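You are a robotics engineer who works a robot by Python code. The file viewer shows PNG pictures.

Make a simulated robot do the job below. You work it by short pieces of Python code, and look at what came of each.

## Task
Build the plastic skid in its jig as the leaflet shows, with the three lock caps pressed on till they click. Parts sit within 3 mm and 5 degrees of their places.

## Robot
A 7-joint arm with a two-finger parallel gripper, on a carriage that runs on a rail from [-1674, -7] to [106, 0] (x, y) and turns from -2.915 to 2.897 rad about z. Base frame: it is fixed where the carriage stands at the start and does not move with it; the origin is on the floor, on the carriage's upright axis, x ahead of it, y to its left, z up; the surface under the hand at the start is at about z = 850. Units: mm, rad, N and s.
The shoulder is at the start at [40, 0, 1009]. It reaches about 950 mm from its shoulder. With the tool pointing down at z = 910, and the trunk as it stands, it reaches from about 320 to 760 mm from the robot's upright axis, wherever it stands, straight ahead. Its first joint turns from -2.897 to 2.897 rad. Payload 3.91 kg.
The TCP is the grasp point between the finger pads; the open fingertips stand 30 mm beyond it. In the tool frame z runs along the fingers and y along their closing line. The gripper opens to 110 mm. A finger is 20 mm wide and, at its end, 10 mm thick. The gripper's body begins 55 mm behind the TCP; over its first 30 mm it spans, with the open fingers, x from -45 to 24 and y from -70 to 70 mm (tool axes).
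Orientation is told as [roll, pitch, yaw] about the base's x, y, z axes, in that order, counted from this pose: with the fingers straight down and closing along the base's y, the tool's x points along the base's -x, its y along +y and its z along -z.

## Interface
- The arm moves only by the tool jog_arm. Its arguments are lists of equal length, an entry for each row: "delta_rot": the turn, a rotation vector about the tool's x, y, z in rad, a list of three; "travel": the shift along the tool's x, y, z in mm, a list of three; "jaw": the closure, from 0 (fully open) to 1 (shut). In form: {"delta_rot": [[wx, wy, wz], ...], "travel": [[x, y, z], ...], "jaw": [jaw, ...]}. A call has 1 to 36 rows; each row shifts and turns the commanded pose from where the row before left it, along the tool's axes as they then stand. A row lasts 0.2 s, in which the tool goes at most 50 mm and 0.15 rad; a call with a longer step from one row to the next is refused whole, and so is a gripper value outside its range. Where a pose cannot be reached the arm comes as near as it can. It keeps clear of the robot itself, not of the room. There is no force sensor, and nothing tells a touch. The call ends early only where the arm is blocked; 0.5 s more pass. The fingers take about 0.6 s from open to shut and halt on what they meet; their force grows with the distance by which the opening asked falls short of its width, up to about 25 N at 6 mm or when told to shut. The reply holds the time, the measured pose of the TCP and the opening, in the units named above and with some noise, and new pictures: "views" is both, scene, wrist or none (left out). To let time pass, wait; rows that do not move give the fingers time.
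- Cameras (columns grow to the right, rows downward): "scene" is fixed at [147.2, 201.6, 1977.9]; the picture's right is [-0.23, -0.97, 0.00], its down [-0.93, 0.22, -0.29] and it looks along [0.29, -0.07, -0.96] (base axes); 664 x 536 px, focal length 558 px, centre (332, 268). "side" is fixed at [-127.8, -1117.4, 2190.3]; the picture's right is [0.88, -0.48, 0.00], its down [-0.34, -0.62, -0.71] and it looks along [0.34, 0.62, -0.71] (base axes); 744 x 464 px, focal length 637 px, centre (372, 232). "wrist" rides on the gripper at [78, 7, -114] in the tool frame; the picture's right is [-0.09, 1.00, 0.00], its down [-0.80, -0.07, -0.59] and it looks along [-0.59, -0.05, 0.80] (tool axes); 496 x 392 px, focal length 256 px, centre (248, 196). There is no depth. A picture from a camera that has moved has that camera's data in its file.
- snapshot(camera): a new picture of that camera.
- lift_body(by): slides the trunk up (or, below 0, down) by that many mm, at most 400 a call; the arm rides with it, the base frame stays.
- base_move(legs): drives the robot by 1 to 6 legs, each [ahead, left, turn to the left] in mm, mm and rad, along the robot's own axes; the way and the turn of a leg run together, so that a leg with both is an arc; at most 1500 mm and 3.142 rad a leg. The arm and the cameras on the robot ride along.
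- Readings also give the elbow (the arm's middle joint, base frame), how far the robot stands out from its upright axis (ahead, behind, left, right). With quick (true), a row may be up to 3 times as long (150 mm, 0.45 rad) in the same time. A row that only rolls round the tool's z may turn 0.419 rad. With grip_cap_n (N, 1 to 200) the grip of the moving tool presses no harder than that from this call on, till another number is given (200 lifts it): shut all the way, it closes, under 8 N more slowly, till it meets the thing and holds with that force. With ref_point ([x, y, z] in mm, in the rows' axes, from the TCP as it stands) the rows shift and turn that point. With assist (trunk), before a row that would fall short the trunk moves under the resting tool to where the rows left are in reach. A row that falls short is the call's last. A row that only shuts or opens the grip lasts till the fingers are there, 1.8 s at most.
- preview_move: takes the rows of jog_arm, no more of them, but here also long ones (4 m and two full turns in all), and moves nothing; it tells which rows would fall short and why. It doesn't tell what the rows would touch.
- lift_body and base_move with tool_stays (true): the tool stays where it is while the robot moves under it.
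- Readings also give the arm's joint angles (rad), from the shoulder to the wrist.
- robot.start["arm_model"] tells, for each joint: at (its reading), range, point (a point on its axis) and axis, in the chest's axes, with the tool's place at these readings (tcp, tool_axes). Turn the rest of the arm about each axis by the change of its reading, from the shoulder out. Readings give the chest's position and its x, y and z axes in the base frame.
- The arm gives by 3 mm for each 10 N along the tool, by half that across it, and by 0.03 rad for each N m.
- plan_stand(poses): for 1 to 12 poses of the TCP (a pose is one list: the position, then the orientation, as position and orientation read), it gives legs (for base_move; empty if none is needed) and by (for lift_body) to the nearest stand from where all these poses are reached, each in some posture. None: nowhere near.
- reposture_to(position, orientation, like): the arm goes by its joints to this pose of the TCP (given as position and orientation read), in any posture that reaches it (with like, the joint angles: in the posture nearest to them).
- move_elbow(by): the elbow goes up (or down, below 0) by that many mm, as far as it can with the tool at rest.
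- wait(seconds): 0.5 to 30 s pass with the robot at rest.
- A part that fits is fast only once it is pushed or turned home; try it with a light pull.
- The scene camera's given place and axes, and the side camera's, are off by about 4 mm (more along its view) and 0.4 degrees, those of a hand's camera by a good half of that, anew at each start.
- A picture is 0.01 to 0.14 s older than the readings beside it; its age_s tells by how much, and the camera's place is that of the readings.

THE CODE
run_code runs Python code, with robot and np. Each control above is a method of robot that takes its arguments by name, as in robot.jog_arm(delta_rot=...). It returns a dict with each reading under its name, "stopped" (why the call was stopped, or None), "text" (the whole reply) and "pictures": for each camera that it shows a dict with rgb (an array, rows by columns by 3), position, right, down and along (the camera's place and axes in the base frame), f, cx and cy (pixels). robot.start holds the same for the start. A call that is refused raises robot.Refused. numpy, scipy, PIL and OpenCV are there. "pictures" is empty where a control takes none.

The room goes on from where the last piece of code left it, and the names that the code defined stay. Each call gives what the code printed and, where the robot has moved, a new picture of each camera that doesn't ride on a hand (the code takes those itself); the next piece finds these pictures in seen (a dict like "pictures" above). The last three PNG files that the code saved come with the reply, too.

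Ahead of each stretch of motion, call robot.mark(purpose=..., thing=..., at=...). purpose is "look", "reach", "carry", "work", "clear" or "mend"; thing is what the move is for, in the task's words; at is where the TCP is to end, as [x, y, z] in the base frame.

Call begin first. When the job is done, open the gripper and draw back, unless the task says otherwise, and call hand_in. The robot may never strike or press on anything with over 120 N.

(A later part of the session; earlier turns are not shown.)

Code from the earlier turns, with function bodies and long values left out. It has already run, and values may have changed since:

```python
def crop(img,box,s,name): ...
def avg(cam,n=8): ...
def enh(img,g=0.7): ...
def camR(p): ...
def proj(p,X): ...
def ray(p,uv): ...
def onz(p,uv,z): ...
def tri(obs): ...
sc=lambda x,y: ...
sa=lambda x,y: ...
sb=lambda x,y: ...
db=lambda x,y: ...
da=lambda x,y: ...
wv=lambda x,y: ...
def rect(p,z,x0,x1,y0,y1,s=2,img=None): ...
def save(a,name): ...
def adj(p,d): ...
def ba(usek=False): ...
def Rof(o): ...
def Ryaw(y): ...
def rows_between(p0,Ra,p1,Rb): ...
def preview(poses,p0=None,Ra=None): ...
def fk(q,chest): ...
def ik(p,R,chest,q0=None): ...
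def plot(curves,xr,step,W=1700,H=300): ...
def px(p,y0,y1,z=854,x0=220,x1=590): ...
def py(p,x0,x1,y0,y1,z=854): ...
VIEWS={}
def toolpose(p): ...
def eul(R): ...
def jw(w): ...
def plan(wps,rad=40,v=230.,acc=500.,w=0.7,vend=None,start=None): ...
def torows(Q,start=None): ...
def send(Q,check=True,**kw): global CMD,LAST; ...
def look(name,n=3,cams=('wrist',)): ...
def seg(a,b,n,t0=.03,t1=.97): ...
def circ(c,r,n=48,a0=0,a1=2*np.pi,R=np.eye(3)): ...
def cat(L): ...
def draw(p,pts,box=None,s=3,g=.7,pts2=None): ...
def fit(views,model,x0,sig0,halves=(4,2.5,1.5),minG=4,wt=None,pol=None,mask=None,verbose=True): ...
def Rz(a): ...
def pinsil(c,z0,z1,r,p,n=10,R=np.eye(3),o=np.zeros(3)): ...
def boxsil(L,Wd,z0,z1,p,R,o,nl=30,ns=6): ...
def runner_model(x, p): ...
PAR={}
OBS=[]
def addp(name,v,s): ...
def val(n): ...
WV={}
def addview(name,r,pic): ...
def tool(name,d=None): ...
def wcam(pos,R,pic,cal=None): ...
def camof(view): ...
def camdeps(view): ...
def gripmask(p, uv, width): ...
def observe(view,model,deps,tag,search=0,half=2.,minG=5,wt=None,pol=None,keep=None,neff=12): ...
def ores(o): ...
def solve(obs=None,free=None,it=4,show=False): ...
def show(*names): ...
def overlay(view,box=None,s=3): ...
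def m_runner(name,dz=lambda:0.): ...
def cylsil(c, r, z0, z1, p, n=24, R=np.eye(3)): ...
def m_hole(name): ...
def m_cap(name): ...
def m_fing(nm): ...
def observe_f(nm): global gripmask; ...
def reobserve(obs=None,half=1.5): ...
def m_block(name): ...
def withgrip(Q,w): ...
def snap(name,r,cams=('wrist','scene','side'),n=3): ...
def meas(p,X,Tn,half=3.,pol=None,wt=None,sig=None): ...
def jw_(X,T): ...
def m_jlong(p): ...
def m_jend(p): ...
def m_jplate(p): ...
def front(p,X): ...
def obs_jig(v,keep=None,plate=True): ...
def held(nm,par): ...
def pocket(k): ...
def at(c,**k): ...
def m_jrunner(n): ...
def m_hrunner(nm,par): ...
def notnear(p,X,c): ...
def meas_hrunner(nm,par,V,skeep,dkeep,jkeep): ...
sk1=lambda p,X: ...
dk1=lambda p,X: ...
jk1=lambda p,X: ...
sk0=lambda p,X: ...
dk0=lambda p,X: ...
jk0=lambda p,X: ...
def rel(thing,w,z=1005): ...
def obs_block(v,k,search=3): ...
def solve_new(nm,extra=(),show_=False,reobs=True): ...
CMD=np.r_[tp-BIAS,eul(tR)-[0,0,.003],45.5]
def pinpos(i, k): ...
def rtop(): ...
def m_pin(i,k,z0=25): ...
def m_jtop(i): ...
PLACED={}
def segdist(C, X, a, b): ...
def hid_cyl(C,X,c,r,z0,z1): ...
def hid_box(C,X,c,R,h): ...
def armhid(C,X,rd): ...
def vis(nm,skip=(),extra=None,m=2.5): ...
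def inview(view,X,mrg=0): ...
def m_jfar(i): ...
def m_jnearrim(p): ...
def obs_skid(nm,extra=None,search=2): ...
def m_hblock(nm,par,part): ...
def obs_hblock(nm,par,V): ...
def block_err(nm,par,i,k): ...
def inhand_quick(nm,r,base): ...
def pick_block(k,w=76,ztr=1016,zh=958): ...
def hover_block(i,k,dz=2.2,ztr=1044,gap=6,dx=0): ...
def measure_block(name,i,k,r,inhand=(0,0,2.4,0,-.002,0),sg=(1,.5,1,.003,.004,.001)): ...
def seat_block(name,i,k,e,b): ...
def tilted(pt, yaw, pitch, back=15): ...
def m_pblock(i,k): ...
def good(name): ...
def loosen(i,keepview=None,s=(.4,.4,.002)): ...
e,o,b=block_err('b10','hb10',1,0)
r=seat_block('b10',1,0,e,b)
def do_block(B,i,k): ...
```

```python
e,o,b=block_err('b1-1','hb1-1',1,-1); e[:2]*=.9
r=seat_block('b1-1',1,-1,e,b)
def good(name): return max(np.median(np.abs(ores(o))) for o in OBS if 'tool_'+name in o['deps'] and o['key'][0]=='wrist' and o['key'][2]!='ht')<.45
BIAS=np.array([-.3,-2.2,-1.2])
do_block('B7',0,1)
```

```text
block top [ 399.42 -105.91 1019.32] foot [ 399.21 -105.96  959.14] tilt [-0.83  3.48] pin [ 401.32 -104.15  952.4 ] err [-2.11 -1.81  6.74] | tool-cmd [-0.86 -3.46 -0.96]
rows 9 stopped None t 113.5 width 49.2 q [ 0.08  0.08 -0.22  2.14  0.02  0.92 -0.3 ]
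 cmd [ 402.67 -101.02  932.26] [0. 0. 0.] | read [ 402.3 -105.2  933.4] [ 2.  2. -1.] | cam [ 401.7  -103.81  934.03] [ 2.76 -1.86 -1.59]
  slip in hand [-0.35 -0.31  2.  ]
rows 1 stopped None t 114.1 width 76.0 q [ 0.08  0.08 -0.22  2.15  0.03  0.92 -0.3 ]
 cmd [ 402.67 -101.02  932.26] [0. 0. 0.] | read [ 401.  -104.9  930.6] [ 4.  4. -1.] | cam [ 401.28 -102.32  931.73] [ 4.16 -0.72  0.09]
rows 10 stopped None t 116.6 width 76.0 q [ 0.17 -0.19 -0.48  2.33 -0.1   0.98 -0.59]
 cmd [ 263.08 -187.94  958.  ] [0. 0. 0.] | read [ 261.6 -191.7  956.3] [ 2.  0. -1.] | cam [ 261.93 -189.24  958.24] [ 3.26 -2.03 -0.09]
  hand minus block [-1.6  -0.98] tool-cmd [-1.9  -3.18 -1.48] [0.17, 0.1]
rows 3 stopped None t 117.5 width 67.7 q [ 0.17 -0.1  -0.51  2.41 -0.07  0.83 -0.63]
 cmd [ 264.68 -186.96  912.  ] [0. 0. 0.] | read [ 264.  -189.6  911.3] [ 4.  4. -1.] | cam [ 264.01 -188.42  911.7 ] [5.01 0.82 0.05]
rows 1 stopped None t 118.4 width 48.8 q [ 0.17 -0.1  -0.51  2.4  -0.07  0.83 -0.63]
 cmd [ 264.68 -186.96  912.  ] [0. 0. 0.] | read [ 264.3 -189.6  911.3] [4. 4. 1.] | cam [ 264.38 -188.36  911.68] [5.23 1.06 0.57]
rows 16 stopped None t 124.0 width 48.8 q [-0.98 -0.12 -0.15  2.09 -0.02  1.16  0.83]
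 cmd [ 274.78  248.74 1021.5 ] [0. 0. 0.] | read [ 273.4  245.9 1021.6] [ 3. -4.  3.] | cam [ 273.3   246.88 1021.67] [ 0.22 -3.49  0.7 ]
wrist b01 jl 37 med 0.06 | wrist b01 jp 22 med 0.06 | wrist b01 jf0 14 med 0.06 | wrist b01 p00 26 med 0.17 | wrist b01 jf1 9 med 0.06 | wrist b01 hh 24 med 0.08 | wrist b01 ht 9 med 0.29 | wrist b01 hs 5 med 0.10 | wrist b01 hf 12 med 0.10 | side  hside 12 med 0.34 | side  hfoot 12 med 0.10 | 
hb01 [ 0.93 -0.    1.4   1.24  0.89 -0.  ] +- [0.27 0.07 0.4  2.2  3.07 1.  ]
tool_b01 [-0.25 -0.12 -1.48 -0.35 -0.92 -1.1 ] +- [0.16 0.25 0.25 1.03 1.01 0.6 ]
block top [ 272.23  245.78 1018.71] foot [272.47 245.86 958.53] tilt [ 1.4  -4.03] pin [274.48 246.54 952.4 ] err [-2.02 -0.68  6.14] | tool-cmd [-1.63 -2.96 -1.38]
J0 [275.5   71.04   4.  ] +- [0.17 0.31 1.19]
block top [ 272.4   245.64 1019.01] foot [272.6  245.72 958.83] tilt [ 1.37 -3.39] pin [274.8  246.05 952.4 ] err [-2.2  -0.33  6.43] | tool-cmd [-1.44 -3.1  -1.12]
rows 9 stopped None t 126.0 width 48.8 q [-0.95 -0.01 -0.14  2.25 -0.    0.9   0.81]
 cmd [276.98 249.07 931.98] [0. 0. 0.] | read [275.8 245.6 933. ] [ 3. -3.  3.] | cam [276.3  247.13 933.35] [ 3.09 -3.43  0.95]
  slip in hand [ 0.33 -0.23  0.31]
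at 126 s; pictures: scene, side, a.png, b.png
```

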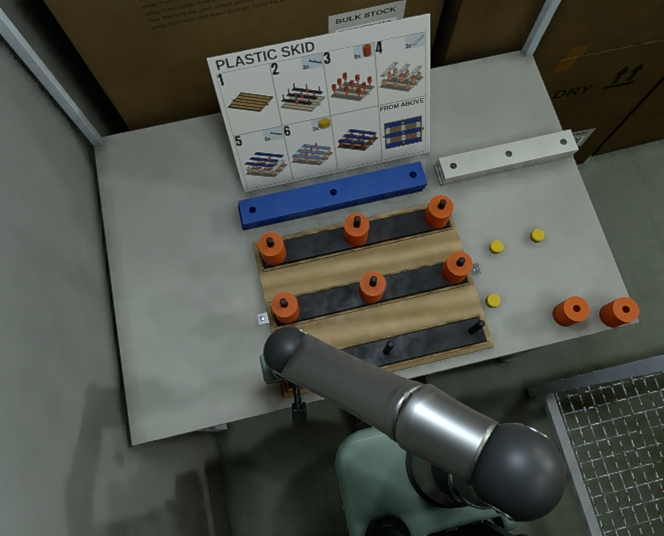

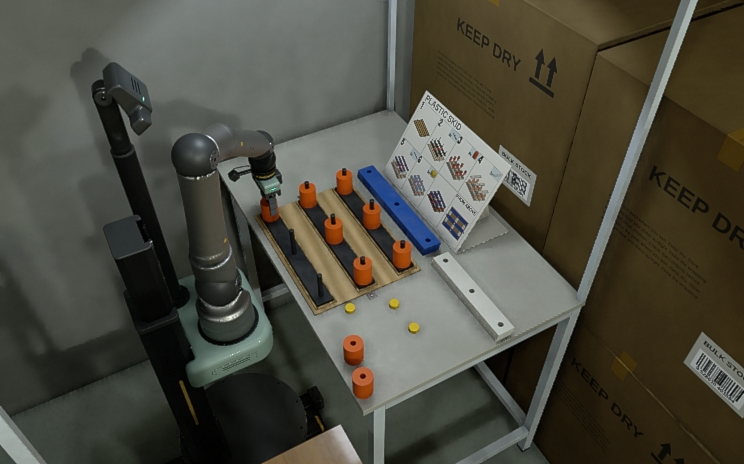

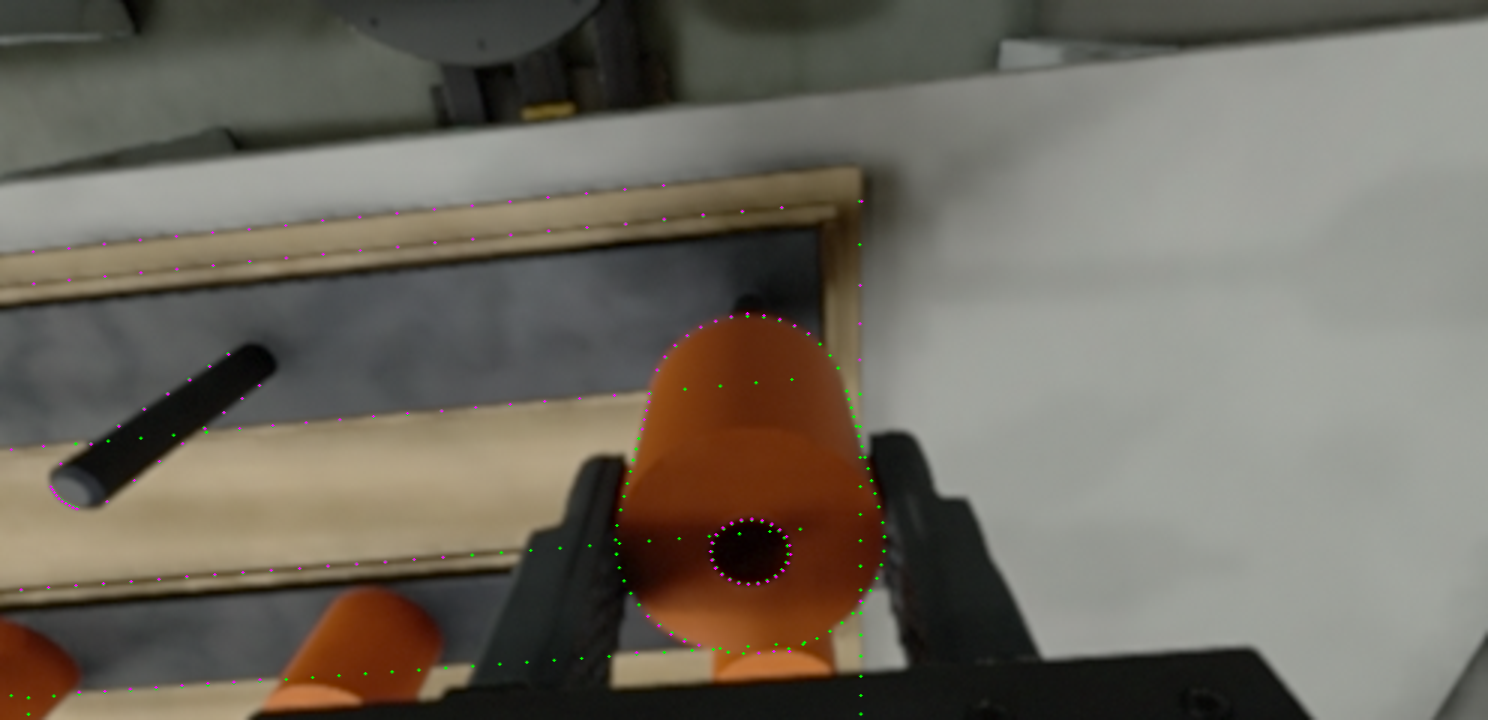

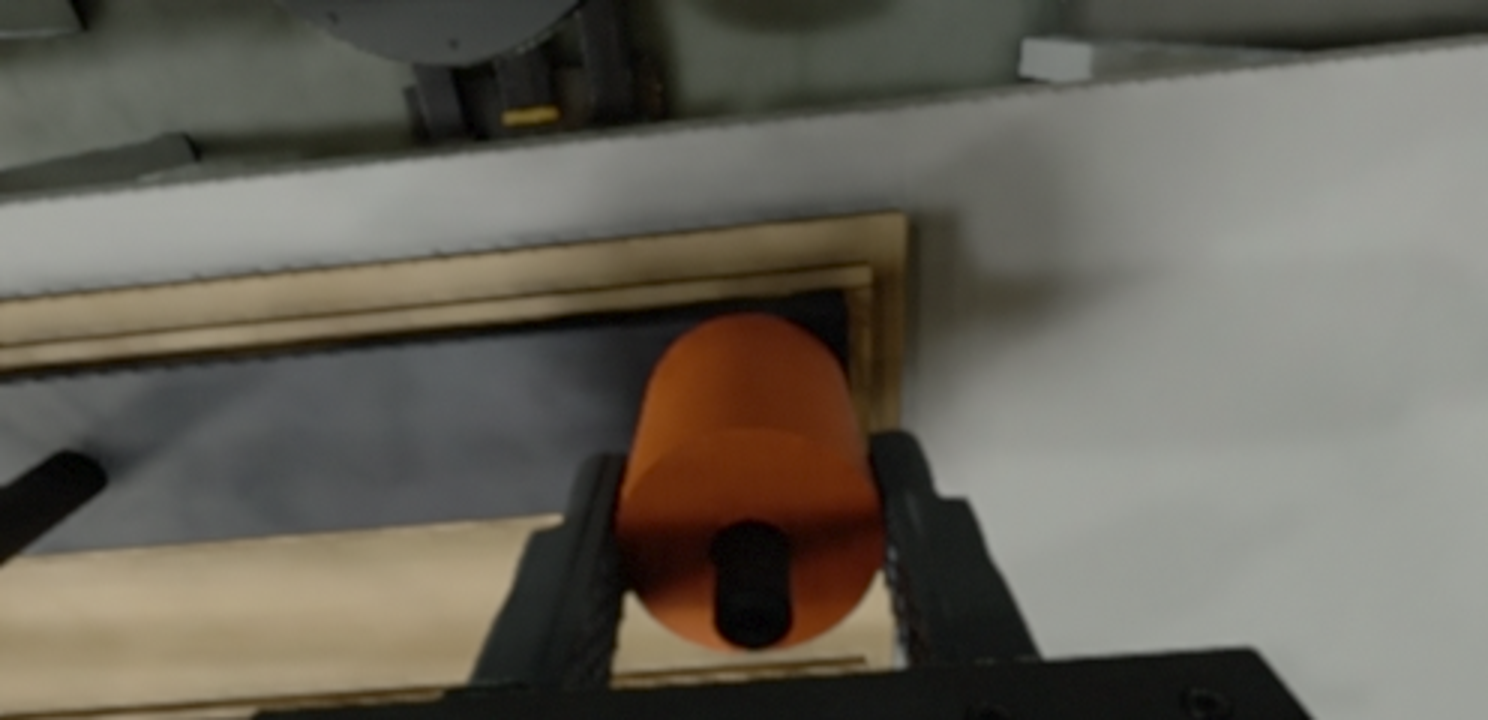

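```python
BIAS=np.array([-1.0,-3.0,-1.2])
def seat_block(name,i,k,e,b):
    z0=CMD[2]; c=at(CMD,dx=-e[0],dy=-e[1]); drop=b[2]-rtop(); g=e[2]
    Q=[at(c,dz=-g*.35),at(c,dz=-g*.9),at(c,dz=-g-4),at(c,dz=-g-11)]
    Q=np.vstack([Q,plan([at(c,z=z0-drop+1.2)],v=110,acc=900,vend=(10,40),start=Q[-1])])
    r=send(Q); s=inhand_quick(name+'s',r,'h'+name)
    assert not r['stopped'] and abs(r['position'][2]-CMD[2])<3.5 and abs(s[2])<3.5
    PLACED[(i,k)]=True; return r
do_block('B6',0,0)
```

```text
rows 1 stopped None t 126.5 width 76.0 q [-0.95 -0.01 -0.15  2.25 -0.    0.9   0.8 ]
 cmd [276.98 249.07 931.98] [0. 0. 0.] | read [276.5 245.8 932.4] [ 3. -3.  3.] | cam [276.3  247.21 932.21] [ 1.98 -1.63  2.38]
rows 18 stopped None t 130.6 width 76.0 q [-0.93 -0.68 -1.44  2.09 -0.72  1.24 -0.21]
 cmd [ 268.64 -302.42  958.  ] [0. 0. 0.] | read [ 268.1 -305.2  955.8] [ 3. -3.  3.] | cam [ 268.72 -303.91  956.33] [ 2.31 -4.42  2.93]
  hand minus block [ 0.07 -0.16] tool-cmd [-0.93 -3.16 -1.92] [0.1, 0.1]
rows 3 stopped None t 132.0 width 67.9 q [-0.99 -0.7  -1.56  2.16 -0.78  1.14 -0.17]
 cmd [ 268.57 -302.26  912.  ] [0. 0. 0.] | read [ 268.4 -305.8  910.3] [3. 0. 4.] | cam [ 268.01 -304.8   912.15] [ 2.11 -0.89  2.03]
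rows 1 stopped None t 132.8 width 49.7 q [-0.99 -0.7  -1.56  2.16 -0.78  1.14 -0.17]
 cmd [ 268.57 -302.26  912.  ] [0. 0. 0.] | read [ 268.3 -305.7  910.2] [3. 0. 4.] | cam [ 267.9  -304.6   912.05] [ 1.96 -0.78  2.21]
rows 14 stopped None t 136.0 width 49.7 q [-0.84 -0.43 -0.39  2.28 -0.16  1.26  0.52]
 cmd [ 276.5    74.04 1032.1 ] [0. 0. 0.] | read [ 275.4   72.  1031.7] [3. 0. 4.] | cam [ 276.02   72.68 1033.18] [ 3.29 -0.08  1.3 ]
wrist b00 jl 42 med 0.10 | wrist b00 jp 40 med 0.13 | wrist b00 jf0 22 med 0.06 | wrist b00 p0-1 26 med 0.09 | wrist b00 p01 26 med 0.09 | wrist b00 hh 24 med 0.08 | wrist b00 ht 10 med 0.23 | wrist b00 hs 5 med 0.10 | wrist b00 hf 14 med 0.38 | side  hside 11 med 0.07 | side  hfoot 11 med 0.22 | 
hb00 [-0.16  0.12  1.46 -0.08  1.9   0.  ] +- [0.26 0.06 0.38 2.18 3.11 1.  ]
tool_b00 [-0.2  -1.06  0.   -1.24 -0.4   0.65] +- [0.12 0.25 0.13 0.88 0.92 0.41]
block top [ 275.36   71.06 1030.24] foot [275.27  71.17 970.06] tilt [1.84 1.5 ] pin [275.5   71.04 963.  ] err [-0.23  0.13  7.06] | tool-cmd [-1.3  -3.11 -0.4 ]
J0 [275.6   71.13   3.39] +- [0.14 0.19 0.6 ]
block top [ 275.46   71.06 1030.26] foot [275.35  71.18 970.08] tilt [2.07 1.89] pin [275.6   71.13 963.  ] err [-0.25  0.05  7.07] | tool-cmd [-1.18 -3.12 -0.41]
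rows 9 stopped None t 138.0 width 49.7 q [-0.85 -0.3  -0.48  2.49 -0.17  0.93  0.49]
 cmd [276.75  74.   932.33] [0. 0. 0.] | read [275.3  71.7 932.4] [3. 0. 4.] | cam [276.68  72.79 933.92] [ 3.92 -0.55  3.08]
  slip in hand [ 0.58 -0.18 -0.96]
at 138 s; pictures: scene, side, a.png, b.png
```

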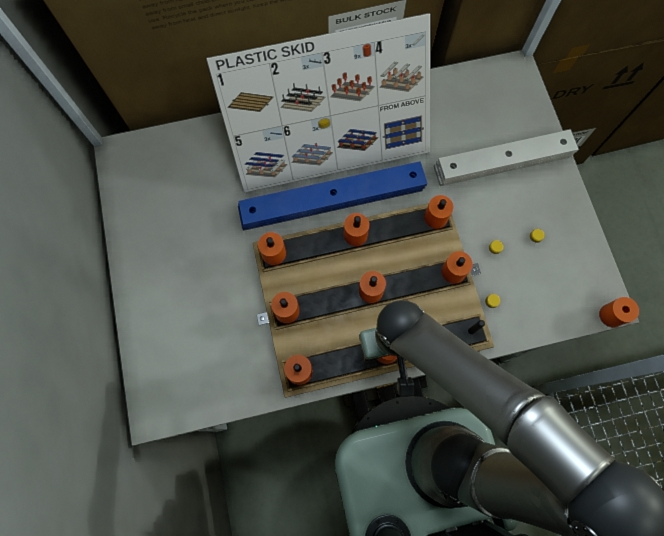

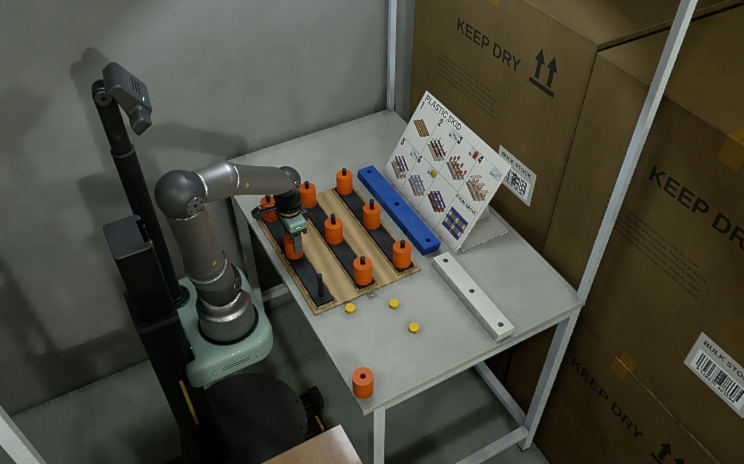

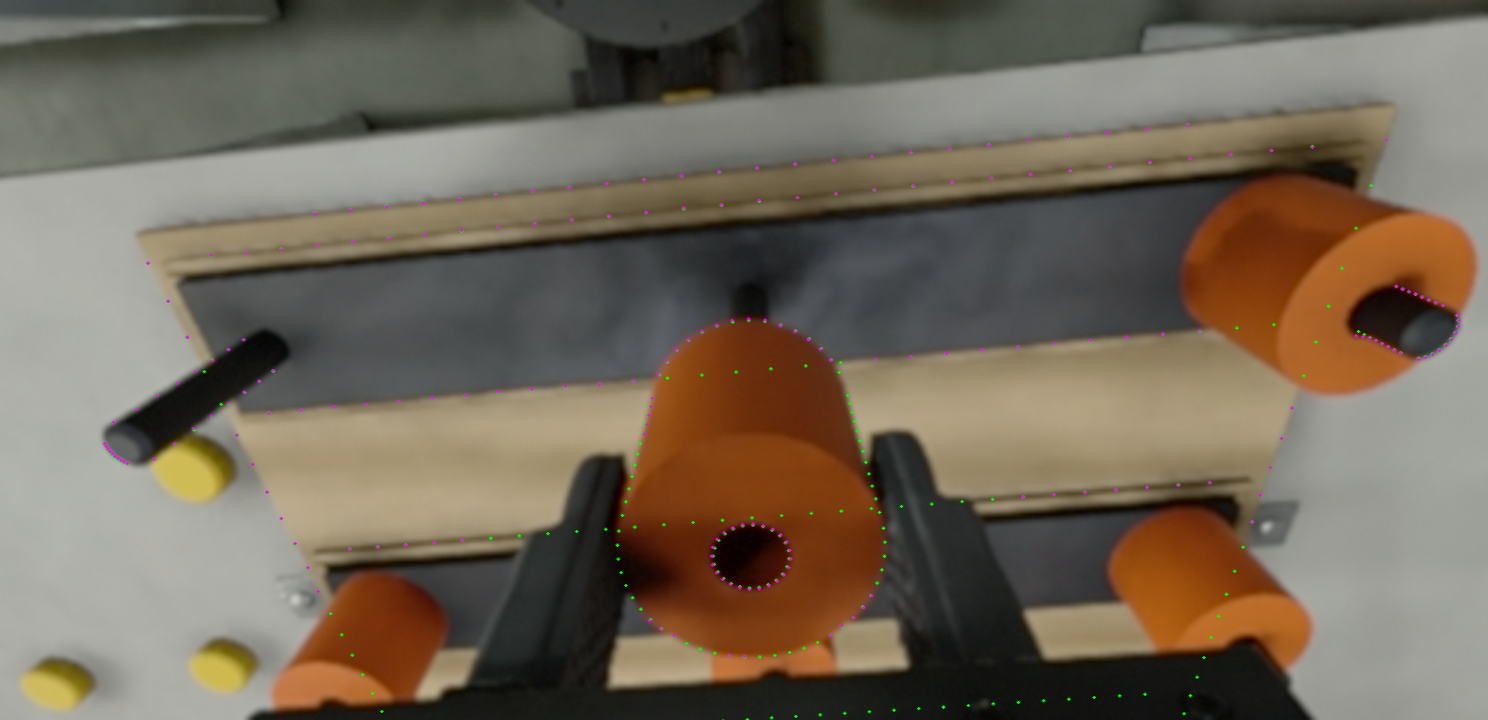

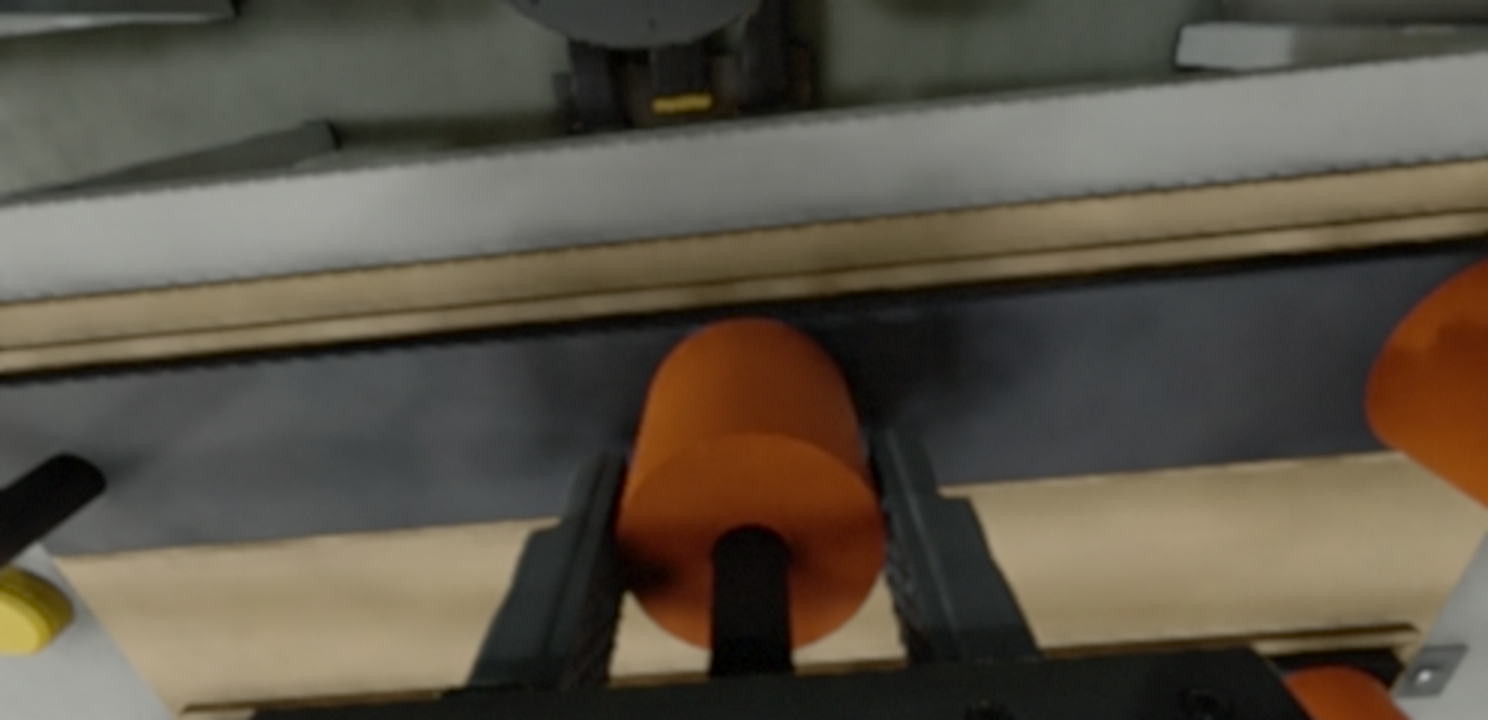

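```python
print('elbow',LAST['elbow'],WV['B6h']['r']['elbow'])
do_block('B8',0,-1)
print('elbow',LAST['elbow'],WV['B8h']['r']['elbow'])
```

```text
elbow [-1.4, -69.6, 1327.0] [-69.0, -212.6, 1247.3]
rows 1 stopped None t 138.6 width 76.5 q [-0.85 -0.3  -0.48  2.49 -0.17  0.92  0.49]
 cmd [276.75  74.   932.33] [0. 0. 0.] | read [275.7  72.2 931.1] [3. 0. 4.] | cam [276.96  71.05 931.24] [ 3.17 -2.03  3.73]
rows 17 stopped None t 142.5 width 76.5 q [-0.98 -0.82 -1.56  1.89 -0.84  1.37 -0.35]
 cmd [ 245.35 -394.81  958.  ] [0. 0. 0.] | read [ 243.5 -398.6  956.8] [5. 0. 4.] | cam [ 244.17 -396.49  957.99] [ 2.6  -1.35  2.7 ]
  hand minus block [-0.2  -0.14] tool-cmd [-1.2  -3.14 -0.79] [0.09, 0.04]
rows 3 stopped None t 143.7 width 67.3 q [-1.02 -0.86 -1.64  1.95 -0.9   1.28 -0.31]
 cmd [ 245.55 -394.67  912.  ] [0. 0. 0.] | read [ 246.6 -397.8  910.1] [5. 0. 4.] | cam [ 245.98 -397.54  911.77] [1.92 0.2  0.46]
rows 1 stopped None t 144.5 width 49.3 q [-1.02 -0.86 -1.64  1.95 -0.9   1.28 -0.31]
 cmd [ 245.55 -394.67  912.  ] [0. 0. 0.] | read [ 246.7 -397.8  910. ] [5. 0. 4.] | cam [ 245.95 -397.57  911.65] [1.75 0.42 0.4 ]
rows 13 stopped None t 147.5 width 49.3 q [-0.74 -0.57 -0.78  2.28 -0.41  1.31  0.15]
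 cmd [ 277.19 -100.87 1021.5 ] [0. 0. 0.] | read [ 276.3 -104.6 1019.2] [3. 2. 4.] | cam [ 277.59 -104.15 1020.93] [ 2.86 -0.64  2.88]
wrist b0-1 jl 33 med 0.09 | wrist b0-1 jp 21 med 0.06 | wrist b0-1 jf0 10 med 0.11 | wrist b0-1 p00 13 med 0.10 | wrist b0-1 jf1 7 med 0.04 | wrist b0-1 hh 24 med 0.09 | wrist b0-1 ht 10 med 0.68 | wrist b0-1 hs 5 med 0.04 | wrist b0-1 hf 15 med 0.46 | side  hside 12 med 0.13 | side  hfoot 10 med 0.11 | scene  hside 8 med 0.14 | scene  hfoot 4 med 0.12 | 
hb0-1 [ 1.9   0.2   1.32  0.35  1.42 -0.  ] +- [0.24 0.07 0.36 2.18 3.07 1.  ]
tool_b0-1 [ 0.82  0.69  0.58  0.27 -0.83  0.27] +- [0.17 0.26 0.35 1.01 1.08 0.61]
block top [ 275.22 -103.71 1018.46] foot [ 275.06 -103.53  958.28] tilt [2.92 2.59] pin [ 276.19 -103.87  952.4 ] err [-1.13  0.34  5.89] | tool-cmd [-0.07 -3.03 -1.72]
J0 [275.59  70.97   3.65] +- [0.18 0.34 1.5 ]
block top [ 275.26 -103.74 1018.43] foot [ 275.08 -103.55  958.24] tilt [3.12 3.01] pin [ 276.23 -104.03  952.4 ] err [-1.15  0.48  5.85] | tool-cmd [-0.02 -3.08 -1.77]
Traceback (most recent call last):
  File "code48", line 3, in <module>
    do_block('B8',0,-1)
    ~~~~~~~~^^^^^^^^^^^
  File "code45", line 11, in do_block
    assert np.abs(e[:2]).max()<2.8 and good(nm)
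           ^^^^^^^^^^^^^^^^^^^^^^^^^^^^^^^^^^^^
AssertionError
at 148 s; pictures: scene, side, a.png
```

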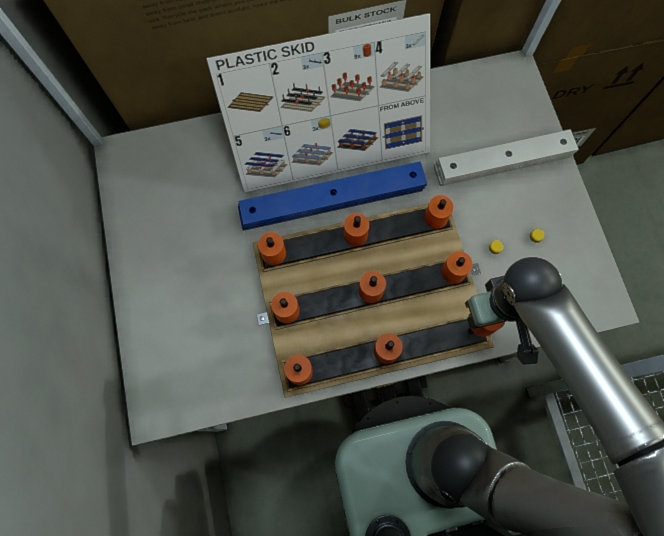

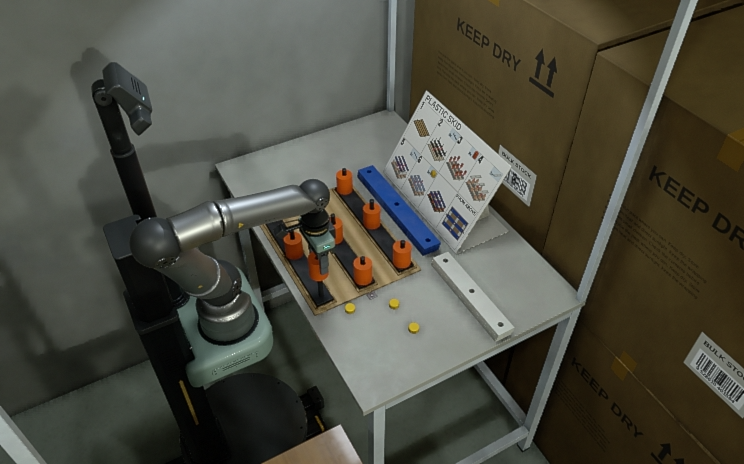

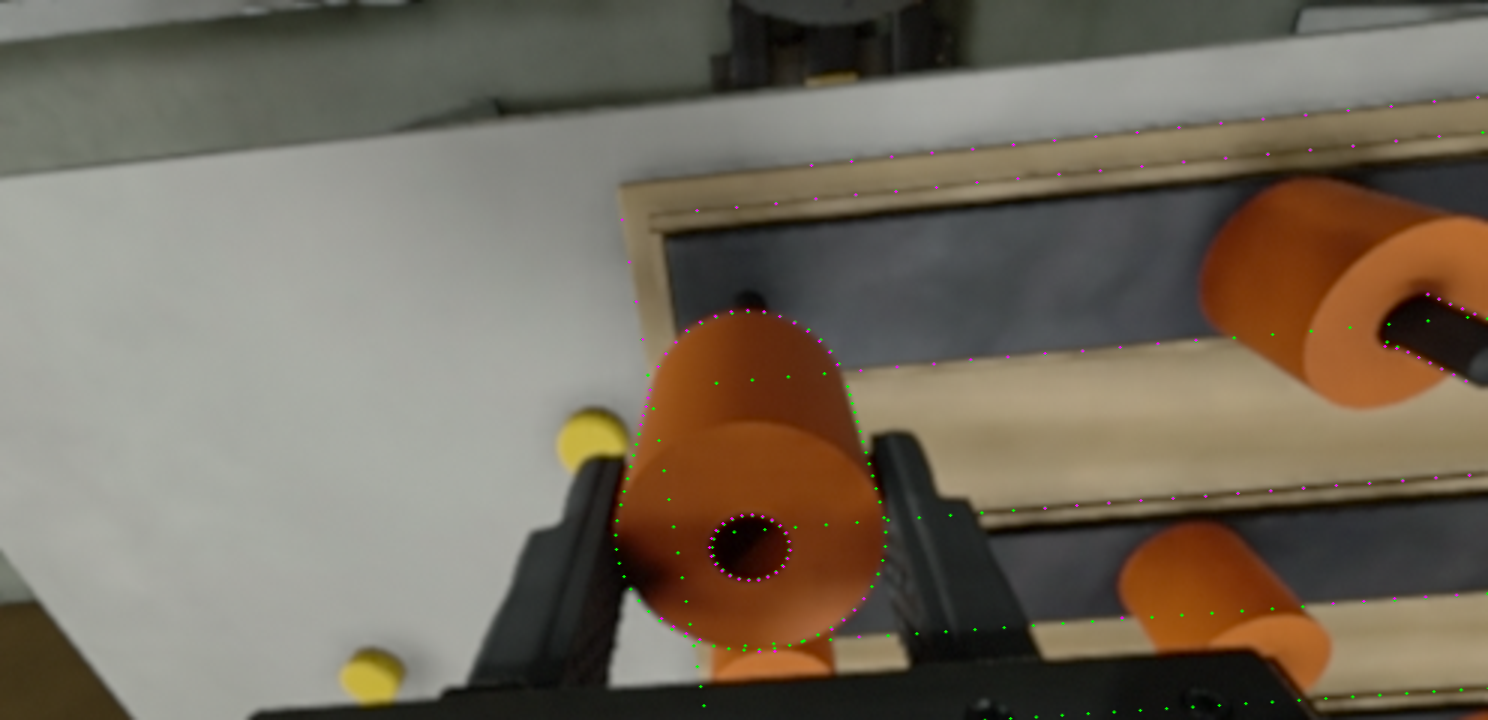

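```python
e,o,b=block_err('b0-1','hb0-1',0,-1); r=seat_block('b0-1',0,-1,e,b); print(LAST['elbow'])
# top boards of the stacks: x,y,ztop,angle ; dims L,W,pitch,hole r,thickness
addp('wdim',[300,50,125,7,12],[3,2,.3,.5,.5]); addp('udim',[400,55,175,7,12],[3,4,.3,.5,.5])
addp('W0',[627.5,-293,885,.004],[5,5,2,.03]); addp('U0',[625,96,885,.004],[5,5,2,.03])
def m_board(par,dim,part):
    def f(p):
        x,y,z,a=val(par); L,Wd,pi,rh,th=val(dim); R=Rz(a); o=np.array([x,y,z])
        if part=='edge': return boxsil(Wd,L,0,0,p,R,o,6,30)
        return cat([circ(o+R@[0,k*pi,0],rh,16) for k in(-1,0,1)])
    return f
def obs_board(v,par,dim,keep=None,search=3):
    observe(v,m_board(par,dim,'hole'),[par,dim],par+'h',search=search,minG=8,keep=keep,neff=12)
    observe(v,m_board(par,dim,'edge'),[par,dim],par+'e',search=search,half=2,minG=8,keep=keep,neff=20)
vS3=('scene',VIEWS['b0-1']['scene']); vD3=('side',VIEWS['b0-1']['side'])
hb=lambda nm:(lambda C,X:hid_cyl(C,X,held(nm,'h'+nm)[0],28,held(nm,'h'+nm)[0][2]-61,held(nm,'h'+nm)[0][2]+1))
for par,dim in(('W0','wdim'),('U0','udim')):
    obs_board(vS3,par,dim); obs_board(vD3,par,dim,vis('b0-1'))
    for nm in('b20','b2-1'): obs_board(('wrist',nm),par,dim,lambda p,X,nm=nm:~hb(nm)(p['position'],X))
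obs_board(('wrist','start'),'W0','wdim')
sel=lambda:[o for o in OBS if 'wdim' in o['deps'] or 'udim' in o['deps']]; fr=lambda d:d in('W0','U0','wdim','udim') or d.startswith('bias')
solve(sel(),fr); reobserve(sel()); solve(sel(),fr,show=True); show('W0','U0','wdim','udim')
save(overlay(vS3,(225,115,590,240),4.5),'a.png'); save(overlay(('wrist','b20'),(0,100,496,240),3.3),'b.png')
```

```text
block top [ 275.26 -103.74 1018.43] foot [ 275.08 -103.55  958.24] tilt [3.12 3.01] pin [ 276.23 -104.03  952.4 ] err [-1.15  0.48  5.85] | tool-cmd [-0.02 -3.08 -1.77]
rows 9 stopped None t 149.7 width 49.3 q [-0.8  -0.48 -0.97  2.46 -0.46  1.02  0.13]
 cmd [ 278.34 -101.36  933.56] [0. 0. 0.] | read [ 277.2 -104.1  932.6] [3. 0. 4.] | cam [ 278.08 -103.18  934.2 ] [ 1.81 -1.45  2.72]
  slip in hand [ 0.55 -0.24 -1.18]
[-45.8, -135.4, 1295.9]
scene  W0h 48 med 0.10 | scene  W0e 72 med 0.07 | side  W0h 48 med 0.06 | side  W0e 72 med 0.04 | wrist b20 W0h 16 med 0.10 | wrist b20 W0e 27 med 0.11 | wrist b2-1 W0h 20 med 0.11 | wrist b2-1 W0e 33 med 0.09 | scene  U0h 48 med 0.06 | scene  U0e 72 med 0.09 | side  U0h 48 med 0.10 | side  U0e 72 med 0.06 | wrist b20 U0h 32 med 0.14 | wrist b20 U0e 24 med 0.10 | wrist b2-1 U0h 16 med 0.13 | wrist b2-1 U0e 28 med 0.06 | wrist start W0h 32 med 0.08 | wrist start W0e 23 med 0.06 | 
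W0 [ 627.11 -293.43  884.68    4.27] +- [0.1  0.1  0.12 0.66]
U0 [625.6   96.52 884.38   3.96] +- [0.14 0.07 0.17 0.46]
wdim [301.75  50.36 125.21   6.89  12.  ] +- [0.48 0.44 0.1  0.18 0.5 ]
udim [398.16  54.9  174.85   7.15  12.  ] +- [0.46 0.42 0.11 0.18 0.5 ]
at 150 s; pictures: scene, side, a.png, b.png
```

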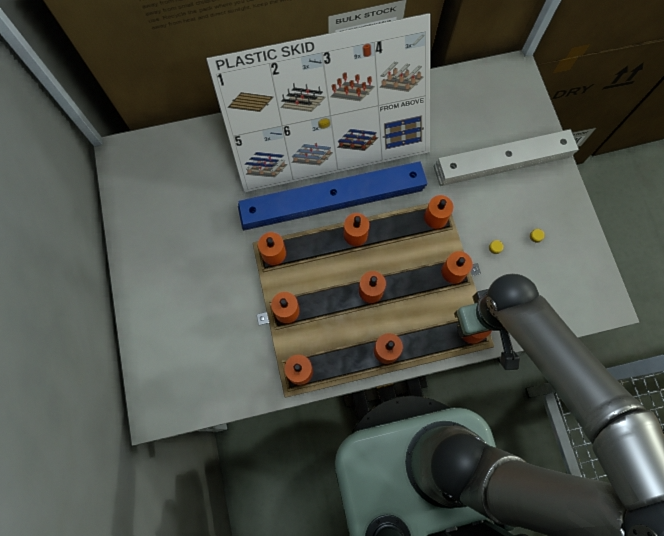

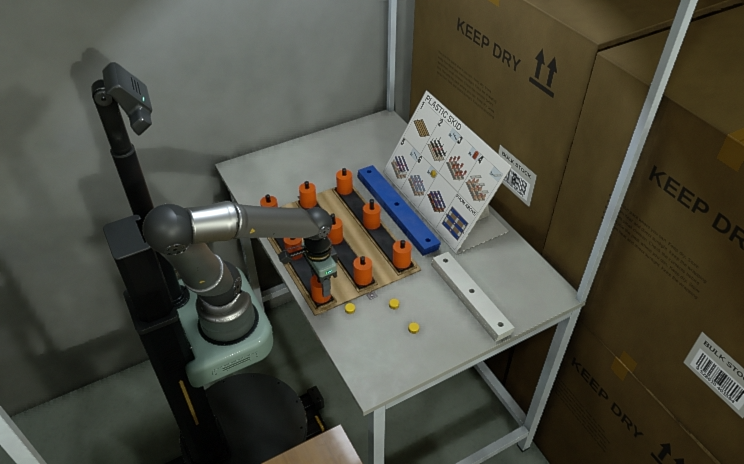

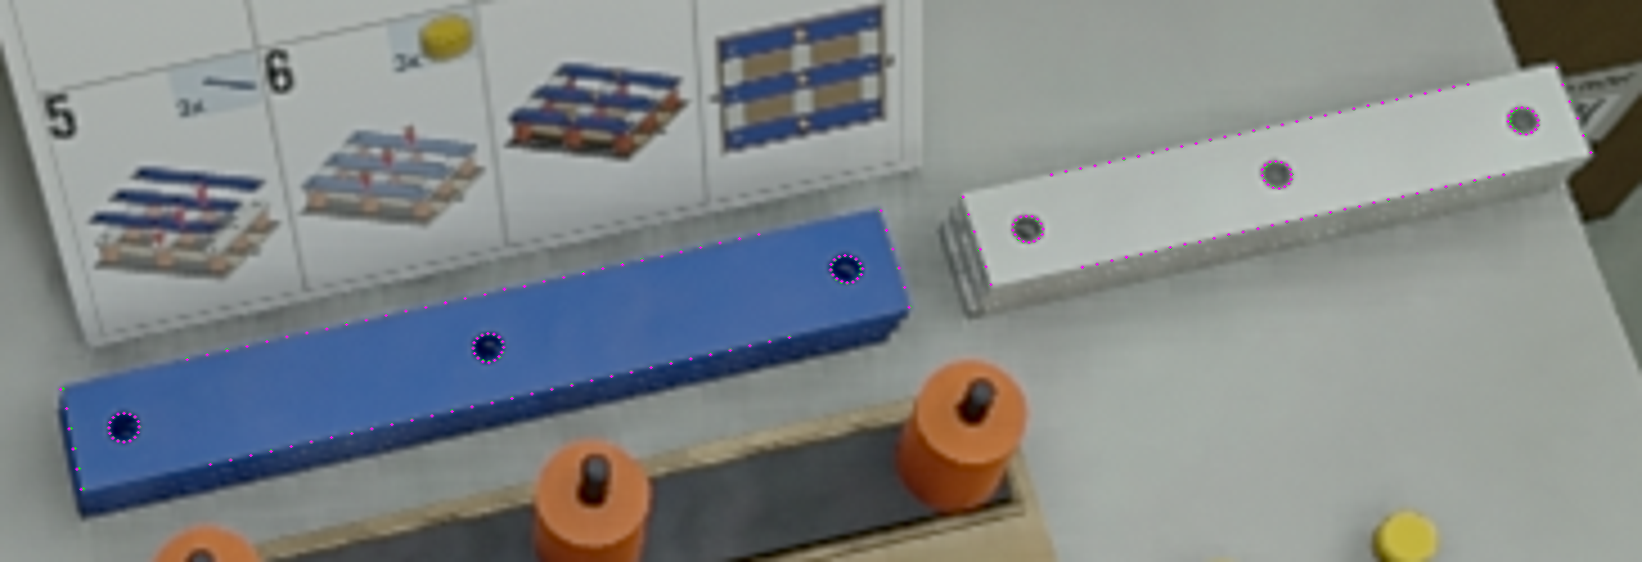

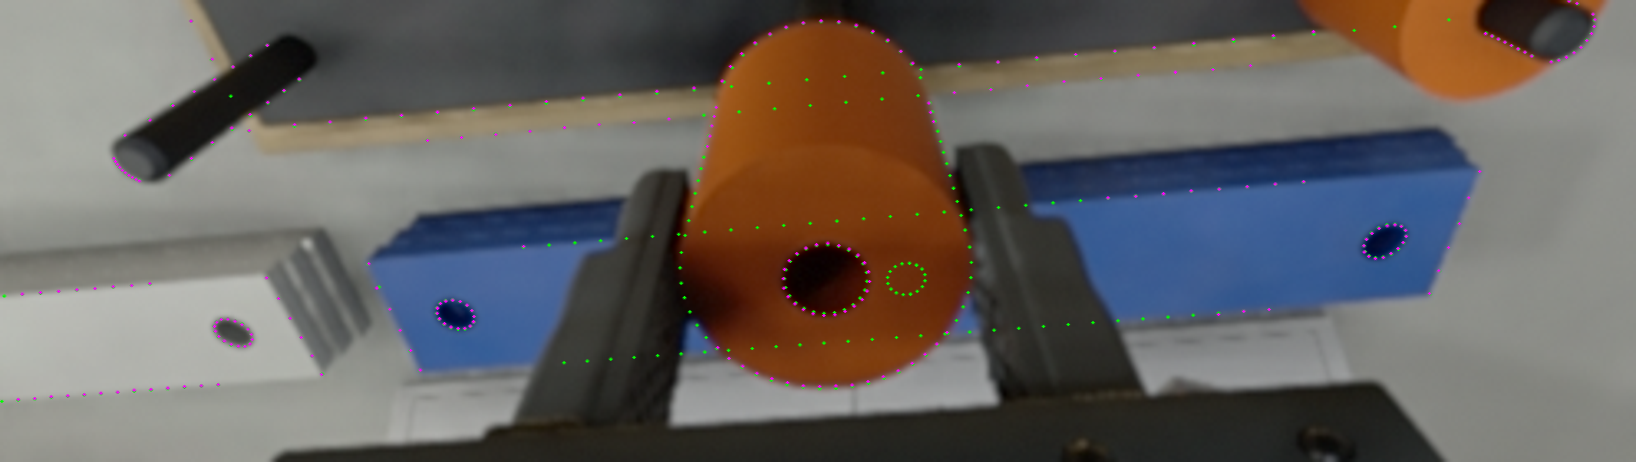

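```python
rel('orange spacer block',76)
CMD[3:6]=[.0025,0,.002]
def go_board(par,dim,yaw0,thing,nm,ztr=1016,w=74,via=None):
    x,y,z,a=val(par); x-=BIAS[0]; y-=BIAS[1]; yw=yaw0+a
    robot.mark(purpose='reach',thing=thing,at=[x,y,z+21])
    r=send(plan([at(CMD,z=ztr,w=w),[x,y,ztr-8,0,0,yw,w],[x,y,z+47,0,0,yw,w]],rad=[22,40])); assert not r['stopped']
    V=snap(nm,r); PAR['tool_'+nm]['s']=np.array([1,1,.8,.0013,.0013,.0013]); print('elbow',r['elbow'])
    obs_board(('wrist',nm),par,dim,search=6); solve_new(nm,show_=True)
    tp,tR=tool(nm); e=tp-val(par)[:3]; print('hand minus board',e,'rot',(eul(tR)-[0,0,yw])*1000,'tool-cmd',tp-CMD[:3])
    save(overlay(('wrist',nm),(0,0,496,240),3),'a.png'); return e
e=go_board('W0','wdim',-np.pi/2,'white cross board','W0h')
```

```text
rows 1 stopped None t 150.3 width 76.4 q [-0.8  -0.48 -0.97  2.46 -0.46  1.02  0.13]
 cmd [ 278.34 -101.36  933.56] [0. 0. 0.] | read [ 277.2 -104.   932.7] [3. 0. 4.] | cam [ 278.1  -103.08  934.22] [ 1.69 -1.63  2.9 ]
rows 18 stopped None t 154.5 width 74.3 q [ 0.01  1.01 -1.08  1.02  0.85  1.5   0.7 ]
 cmd [ 628.11 -290.43  931.68] [    0.       0.   -1566.53] | read [ 627.5 -296.2  931.3] [    7.     0. -1571.] | cam [ 625.66 -294.82  932.64] [    6.67    -1.1  -1572.06]
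elbow [371.7, -38.4, 1139.4]
wrist W0h W0h 16 med 0.08 | wrist W0h W0e 40 med 0.05 | 
hand minus board [-0.08 -1.58 46.65] rot [ 6.92  0.28 -3.61] tool-cmd [-1.08 -4.58 -0.35]
at 155 s; pictures: scene, side, a.png
```

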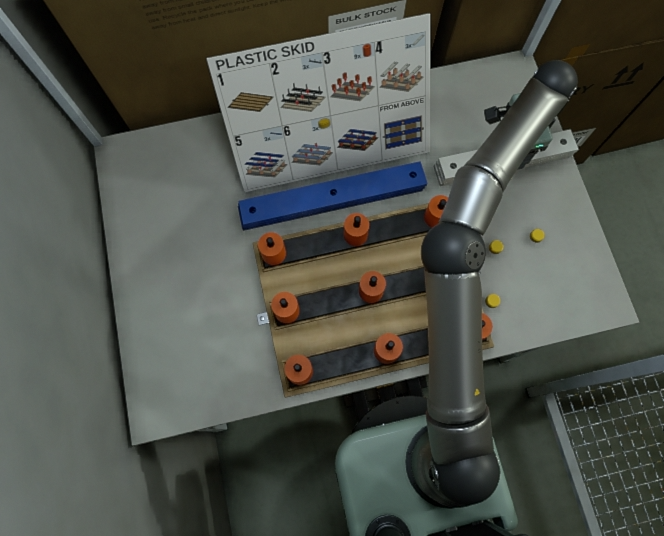

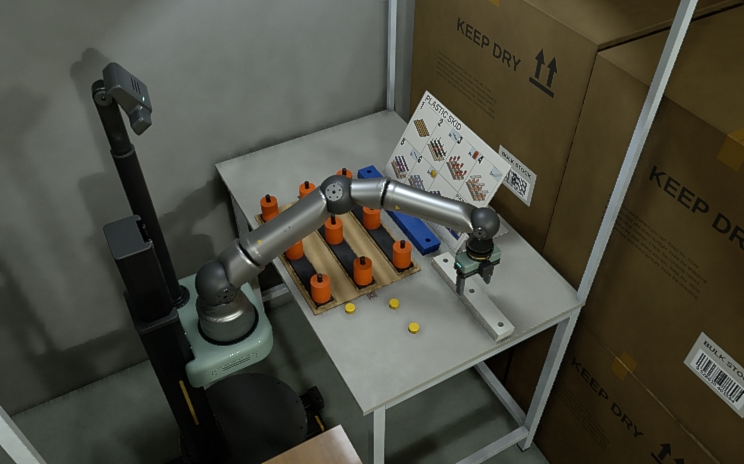

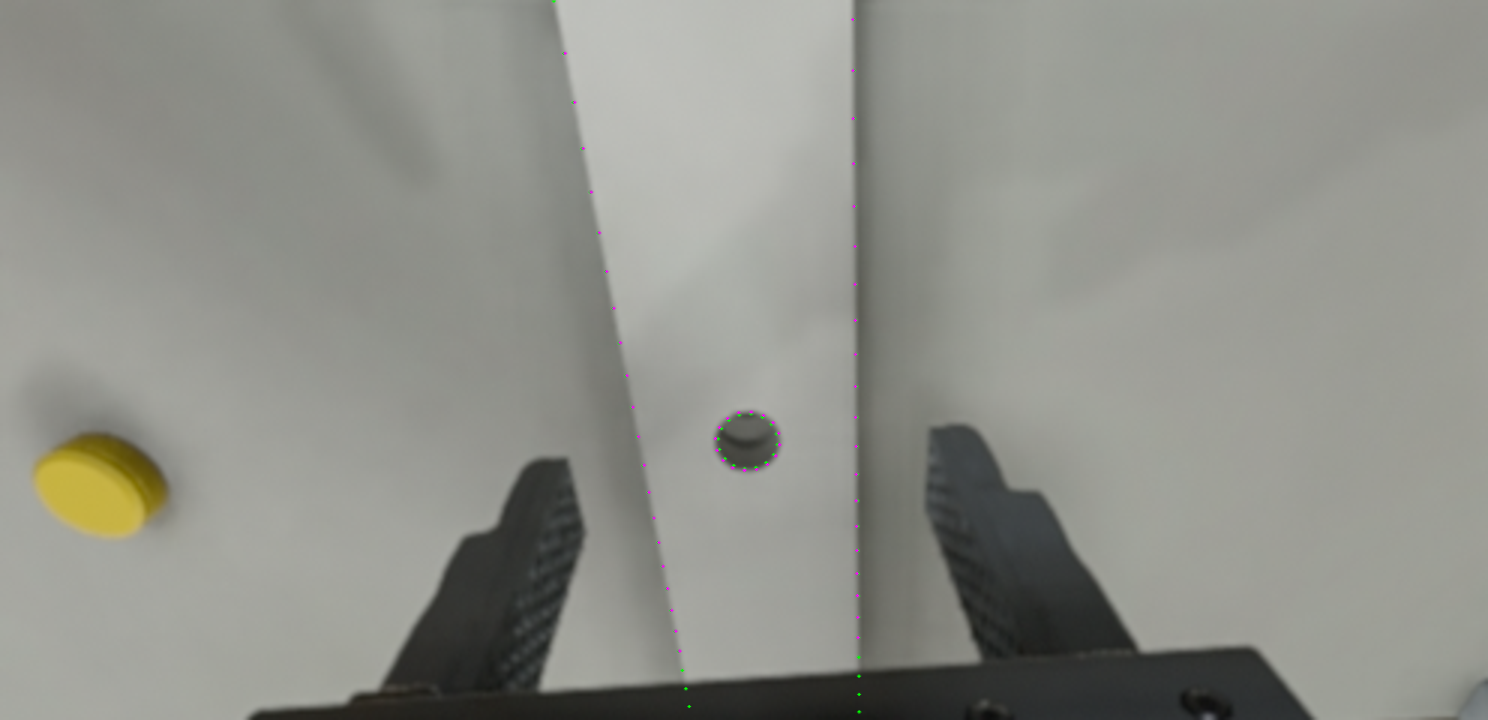

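```python
def grip_board(e,nm,wexp,depth=9.):
    r=send(plan([at(CMD,dx=-e[0],dy=-e[1],dz=-(e[2]-(30-depth)),dw=-6)],v=90,acc=400)); assert not r['stopped']
    r=send([at(CMD,w=0)],check=False); V=snap(nm,r,('wrist',),2); assert abs(r['gripper_width']-wexp)<3
    return r
# board in the hand: origin on its top face, long axis along the tool's x
def m_hboard(nm,par,dim,part):
    def f(p):
        o,R=held(nm,par); L,Wd,pi,rh,th=val(dim)
        if part=='edge': return boxsil(L,Wd,0,0,p,R,o,50,6)
        if part=='sil': return boxsil(L,Wd,-th,0,p,R,o,30,6)
        return cat([circ(o+R@[k*pi,0,0],rh,20,R=R) for k in(-1,0,1)])
    return f
def obs_hboard(nm,par,dim,V=None,search=2):
    v=('wrist',nm); d=[par,dim]
    observe(v,m_hboard(nm,par,dim,'hole'),d,'bh',search=search+1,minG=6,neff=8)
    observe(v,m_hboard(nm,par,dim,'edge'),d,'be',search=search,minG=6,neff=16)
    if V is not None:
        rd=WV[nm]['r']; kv=lambda p,X:~armhid(np.array(p['position']),X,rd)
        for c in('scene','side'):
            observe((c,V[c]),m_hboard(nm,par,dim,'hole'),d+['tool_'+nm],'bh',half=1.5,minG=8,neff=8,keep=kv)
            observe((c,V[c]),m_hboard(nm,par,dim,'edge'),d+['tool_'+nm],'be',half=1.2,minG=8,neff=8,keep=kv)
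def inhand_board(nm,dim):
    par='h'+nm; addp(par,[0,0,21,0,0,0],[2,.5,1,.006,.006,.006]); obs_hboard(nm,par,dim,search=3)
    sel=lambda:[o for o in OBS if par in o['deps']]; fr=lambda d:d==par or d.startswith('bias')
    solve(sel(),fr); reobserve(sel()); solve(sel(),fr,show=True); show(par); return val(par).copy()
def line_of(P):   # centre and direction angle of three pins
    P=np.array(P); c=P.mean(0); d=P[2]-P[0]; return c,np.arctan2(d[1],d[0])
def hover_board(pins,ih,yaw0,thing,ztr=1018,gap=5,zseat=942.5,via=None):
    c,a=line_of(pins); yw=yaw0+((a-yaw0+np.pi/2)%np.pi-np.pi/2); R=Ryaw(yw)
    T=np.r_[c[:2],max(p[2] for p in pins)+gap+12]-R@ih[:3]-BIAS
    robot.mark(purpose='carry',thing=thing,at=[float(T[0]),float(T[1]),float(zseat+ih[2])])
    ztr=max(ztr,T[2]+16); yw+=ih[5]
    wps=[at(CMD,z=ztr-10 if via is None else via),[T[0],T[1],ztr,0,0,yw,0],[T[0],T[1],T[2],0,0,yw,0]]
    r=send(plan(wps,rad=[30,16],v=200,acc=400,w=.55)); assert not r['stopped']; print('elbow',r['elbow']); return r
r=grip_board(e,'W0c',50); ih=inhand_board('W0c','wdim')
save(overlay(('wrist','W0c'),(0,0,496,240),3),'b.png')
pins=[pinpos(i,1) for i in range(3)]; BIAS=np.array([-1.,-3.3,-.8])
r=hover_board(pins,ih,0,'white cross board onto the left pins',via=1015)
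V=snap('w1',r); save(draw(V['wrist'],None,(0,0,496,240),3),'a.png')
```

```text
rows 3 stopped None t 155.9 width 68.0 q [ 0.    1.03 -1.06  1.07  0.86  1.44  0.69]
 cmd [ 628.19 -288.85  906.03] [    0.       0.   -1566.53] | read [ 627.7 -292.5  906.5] [    7.    -2. -1569.] | cam [ 626.81 -292.77  907.95] [    5.4     -4.97 -1569.58]
rows 1 stopped None t 156.7 width 49.6 q [ 0.    1.03 -1.06  1.07  0.85  1.45  0.69]
 cmd [ 628.19 -288.85  906.03] [    0.       0.   -1566.53] | read [ 628.  -292.5  906.6] [    2.    -2. -1568.] | cam [ 627.15 -291.98  907.9 ] [    2.19    -4.05 -1568.27]
wrist W0c bh 20 med 0.10 | wrist W0c be 30 med 0.05 | 
hW0c [-0.64  0.07 21.84 -0.18 -3.09 -1.44] +- [0.35 0.05 0.6  5.74 4.01 0.91]
rows 21 stopped None t 161.4 width 49.6 q [-1.54  0.3  -1.11  1.87  0.29  1.15  0.32]
 cmd [400.58 249.67 992.04] [0.   0.   4.58] | read [399.8 246.  990.7] [-5. -2.  1.] | cam [401.2  248.36 991.6 ] [-2.55 -3.58 -0.56]
elbow [79.7, 125.6, 1311.0]
at 161 s; pictures: scene, side, b.png, a.png
```

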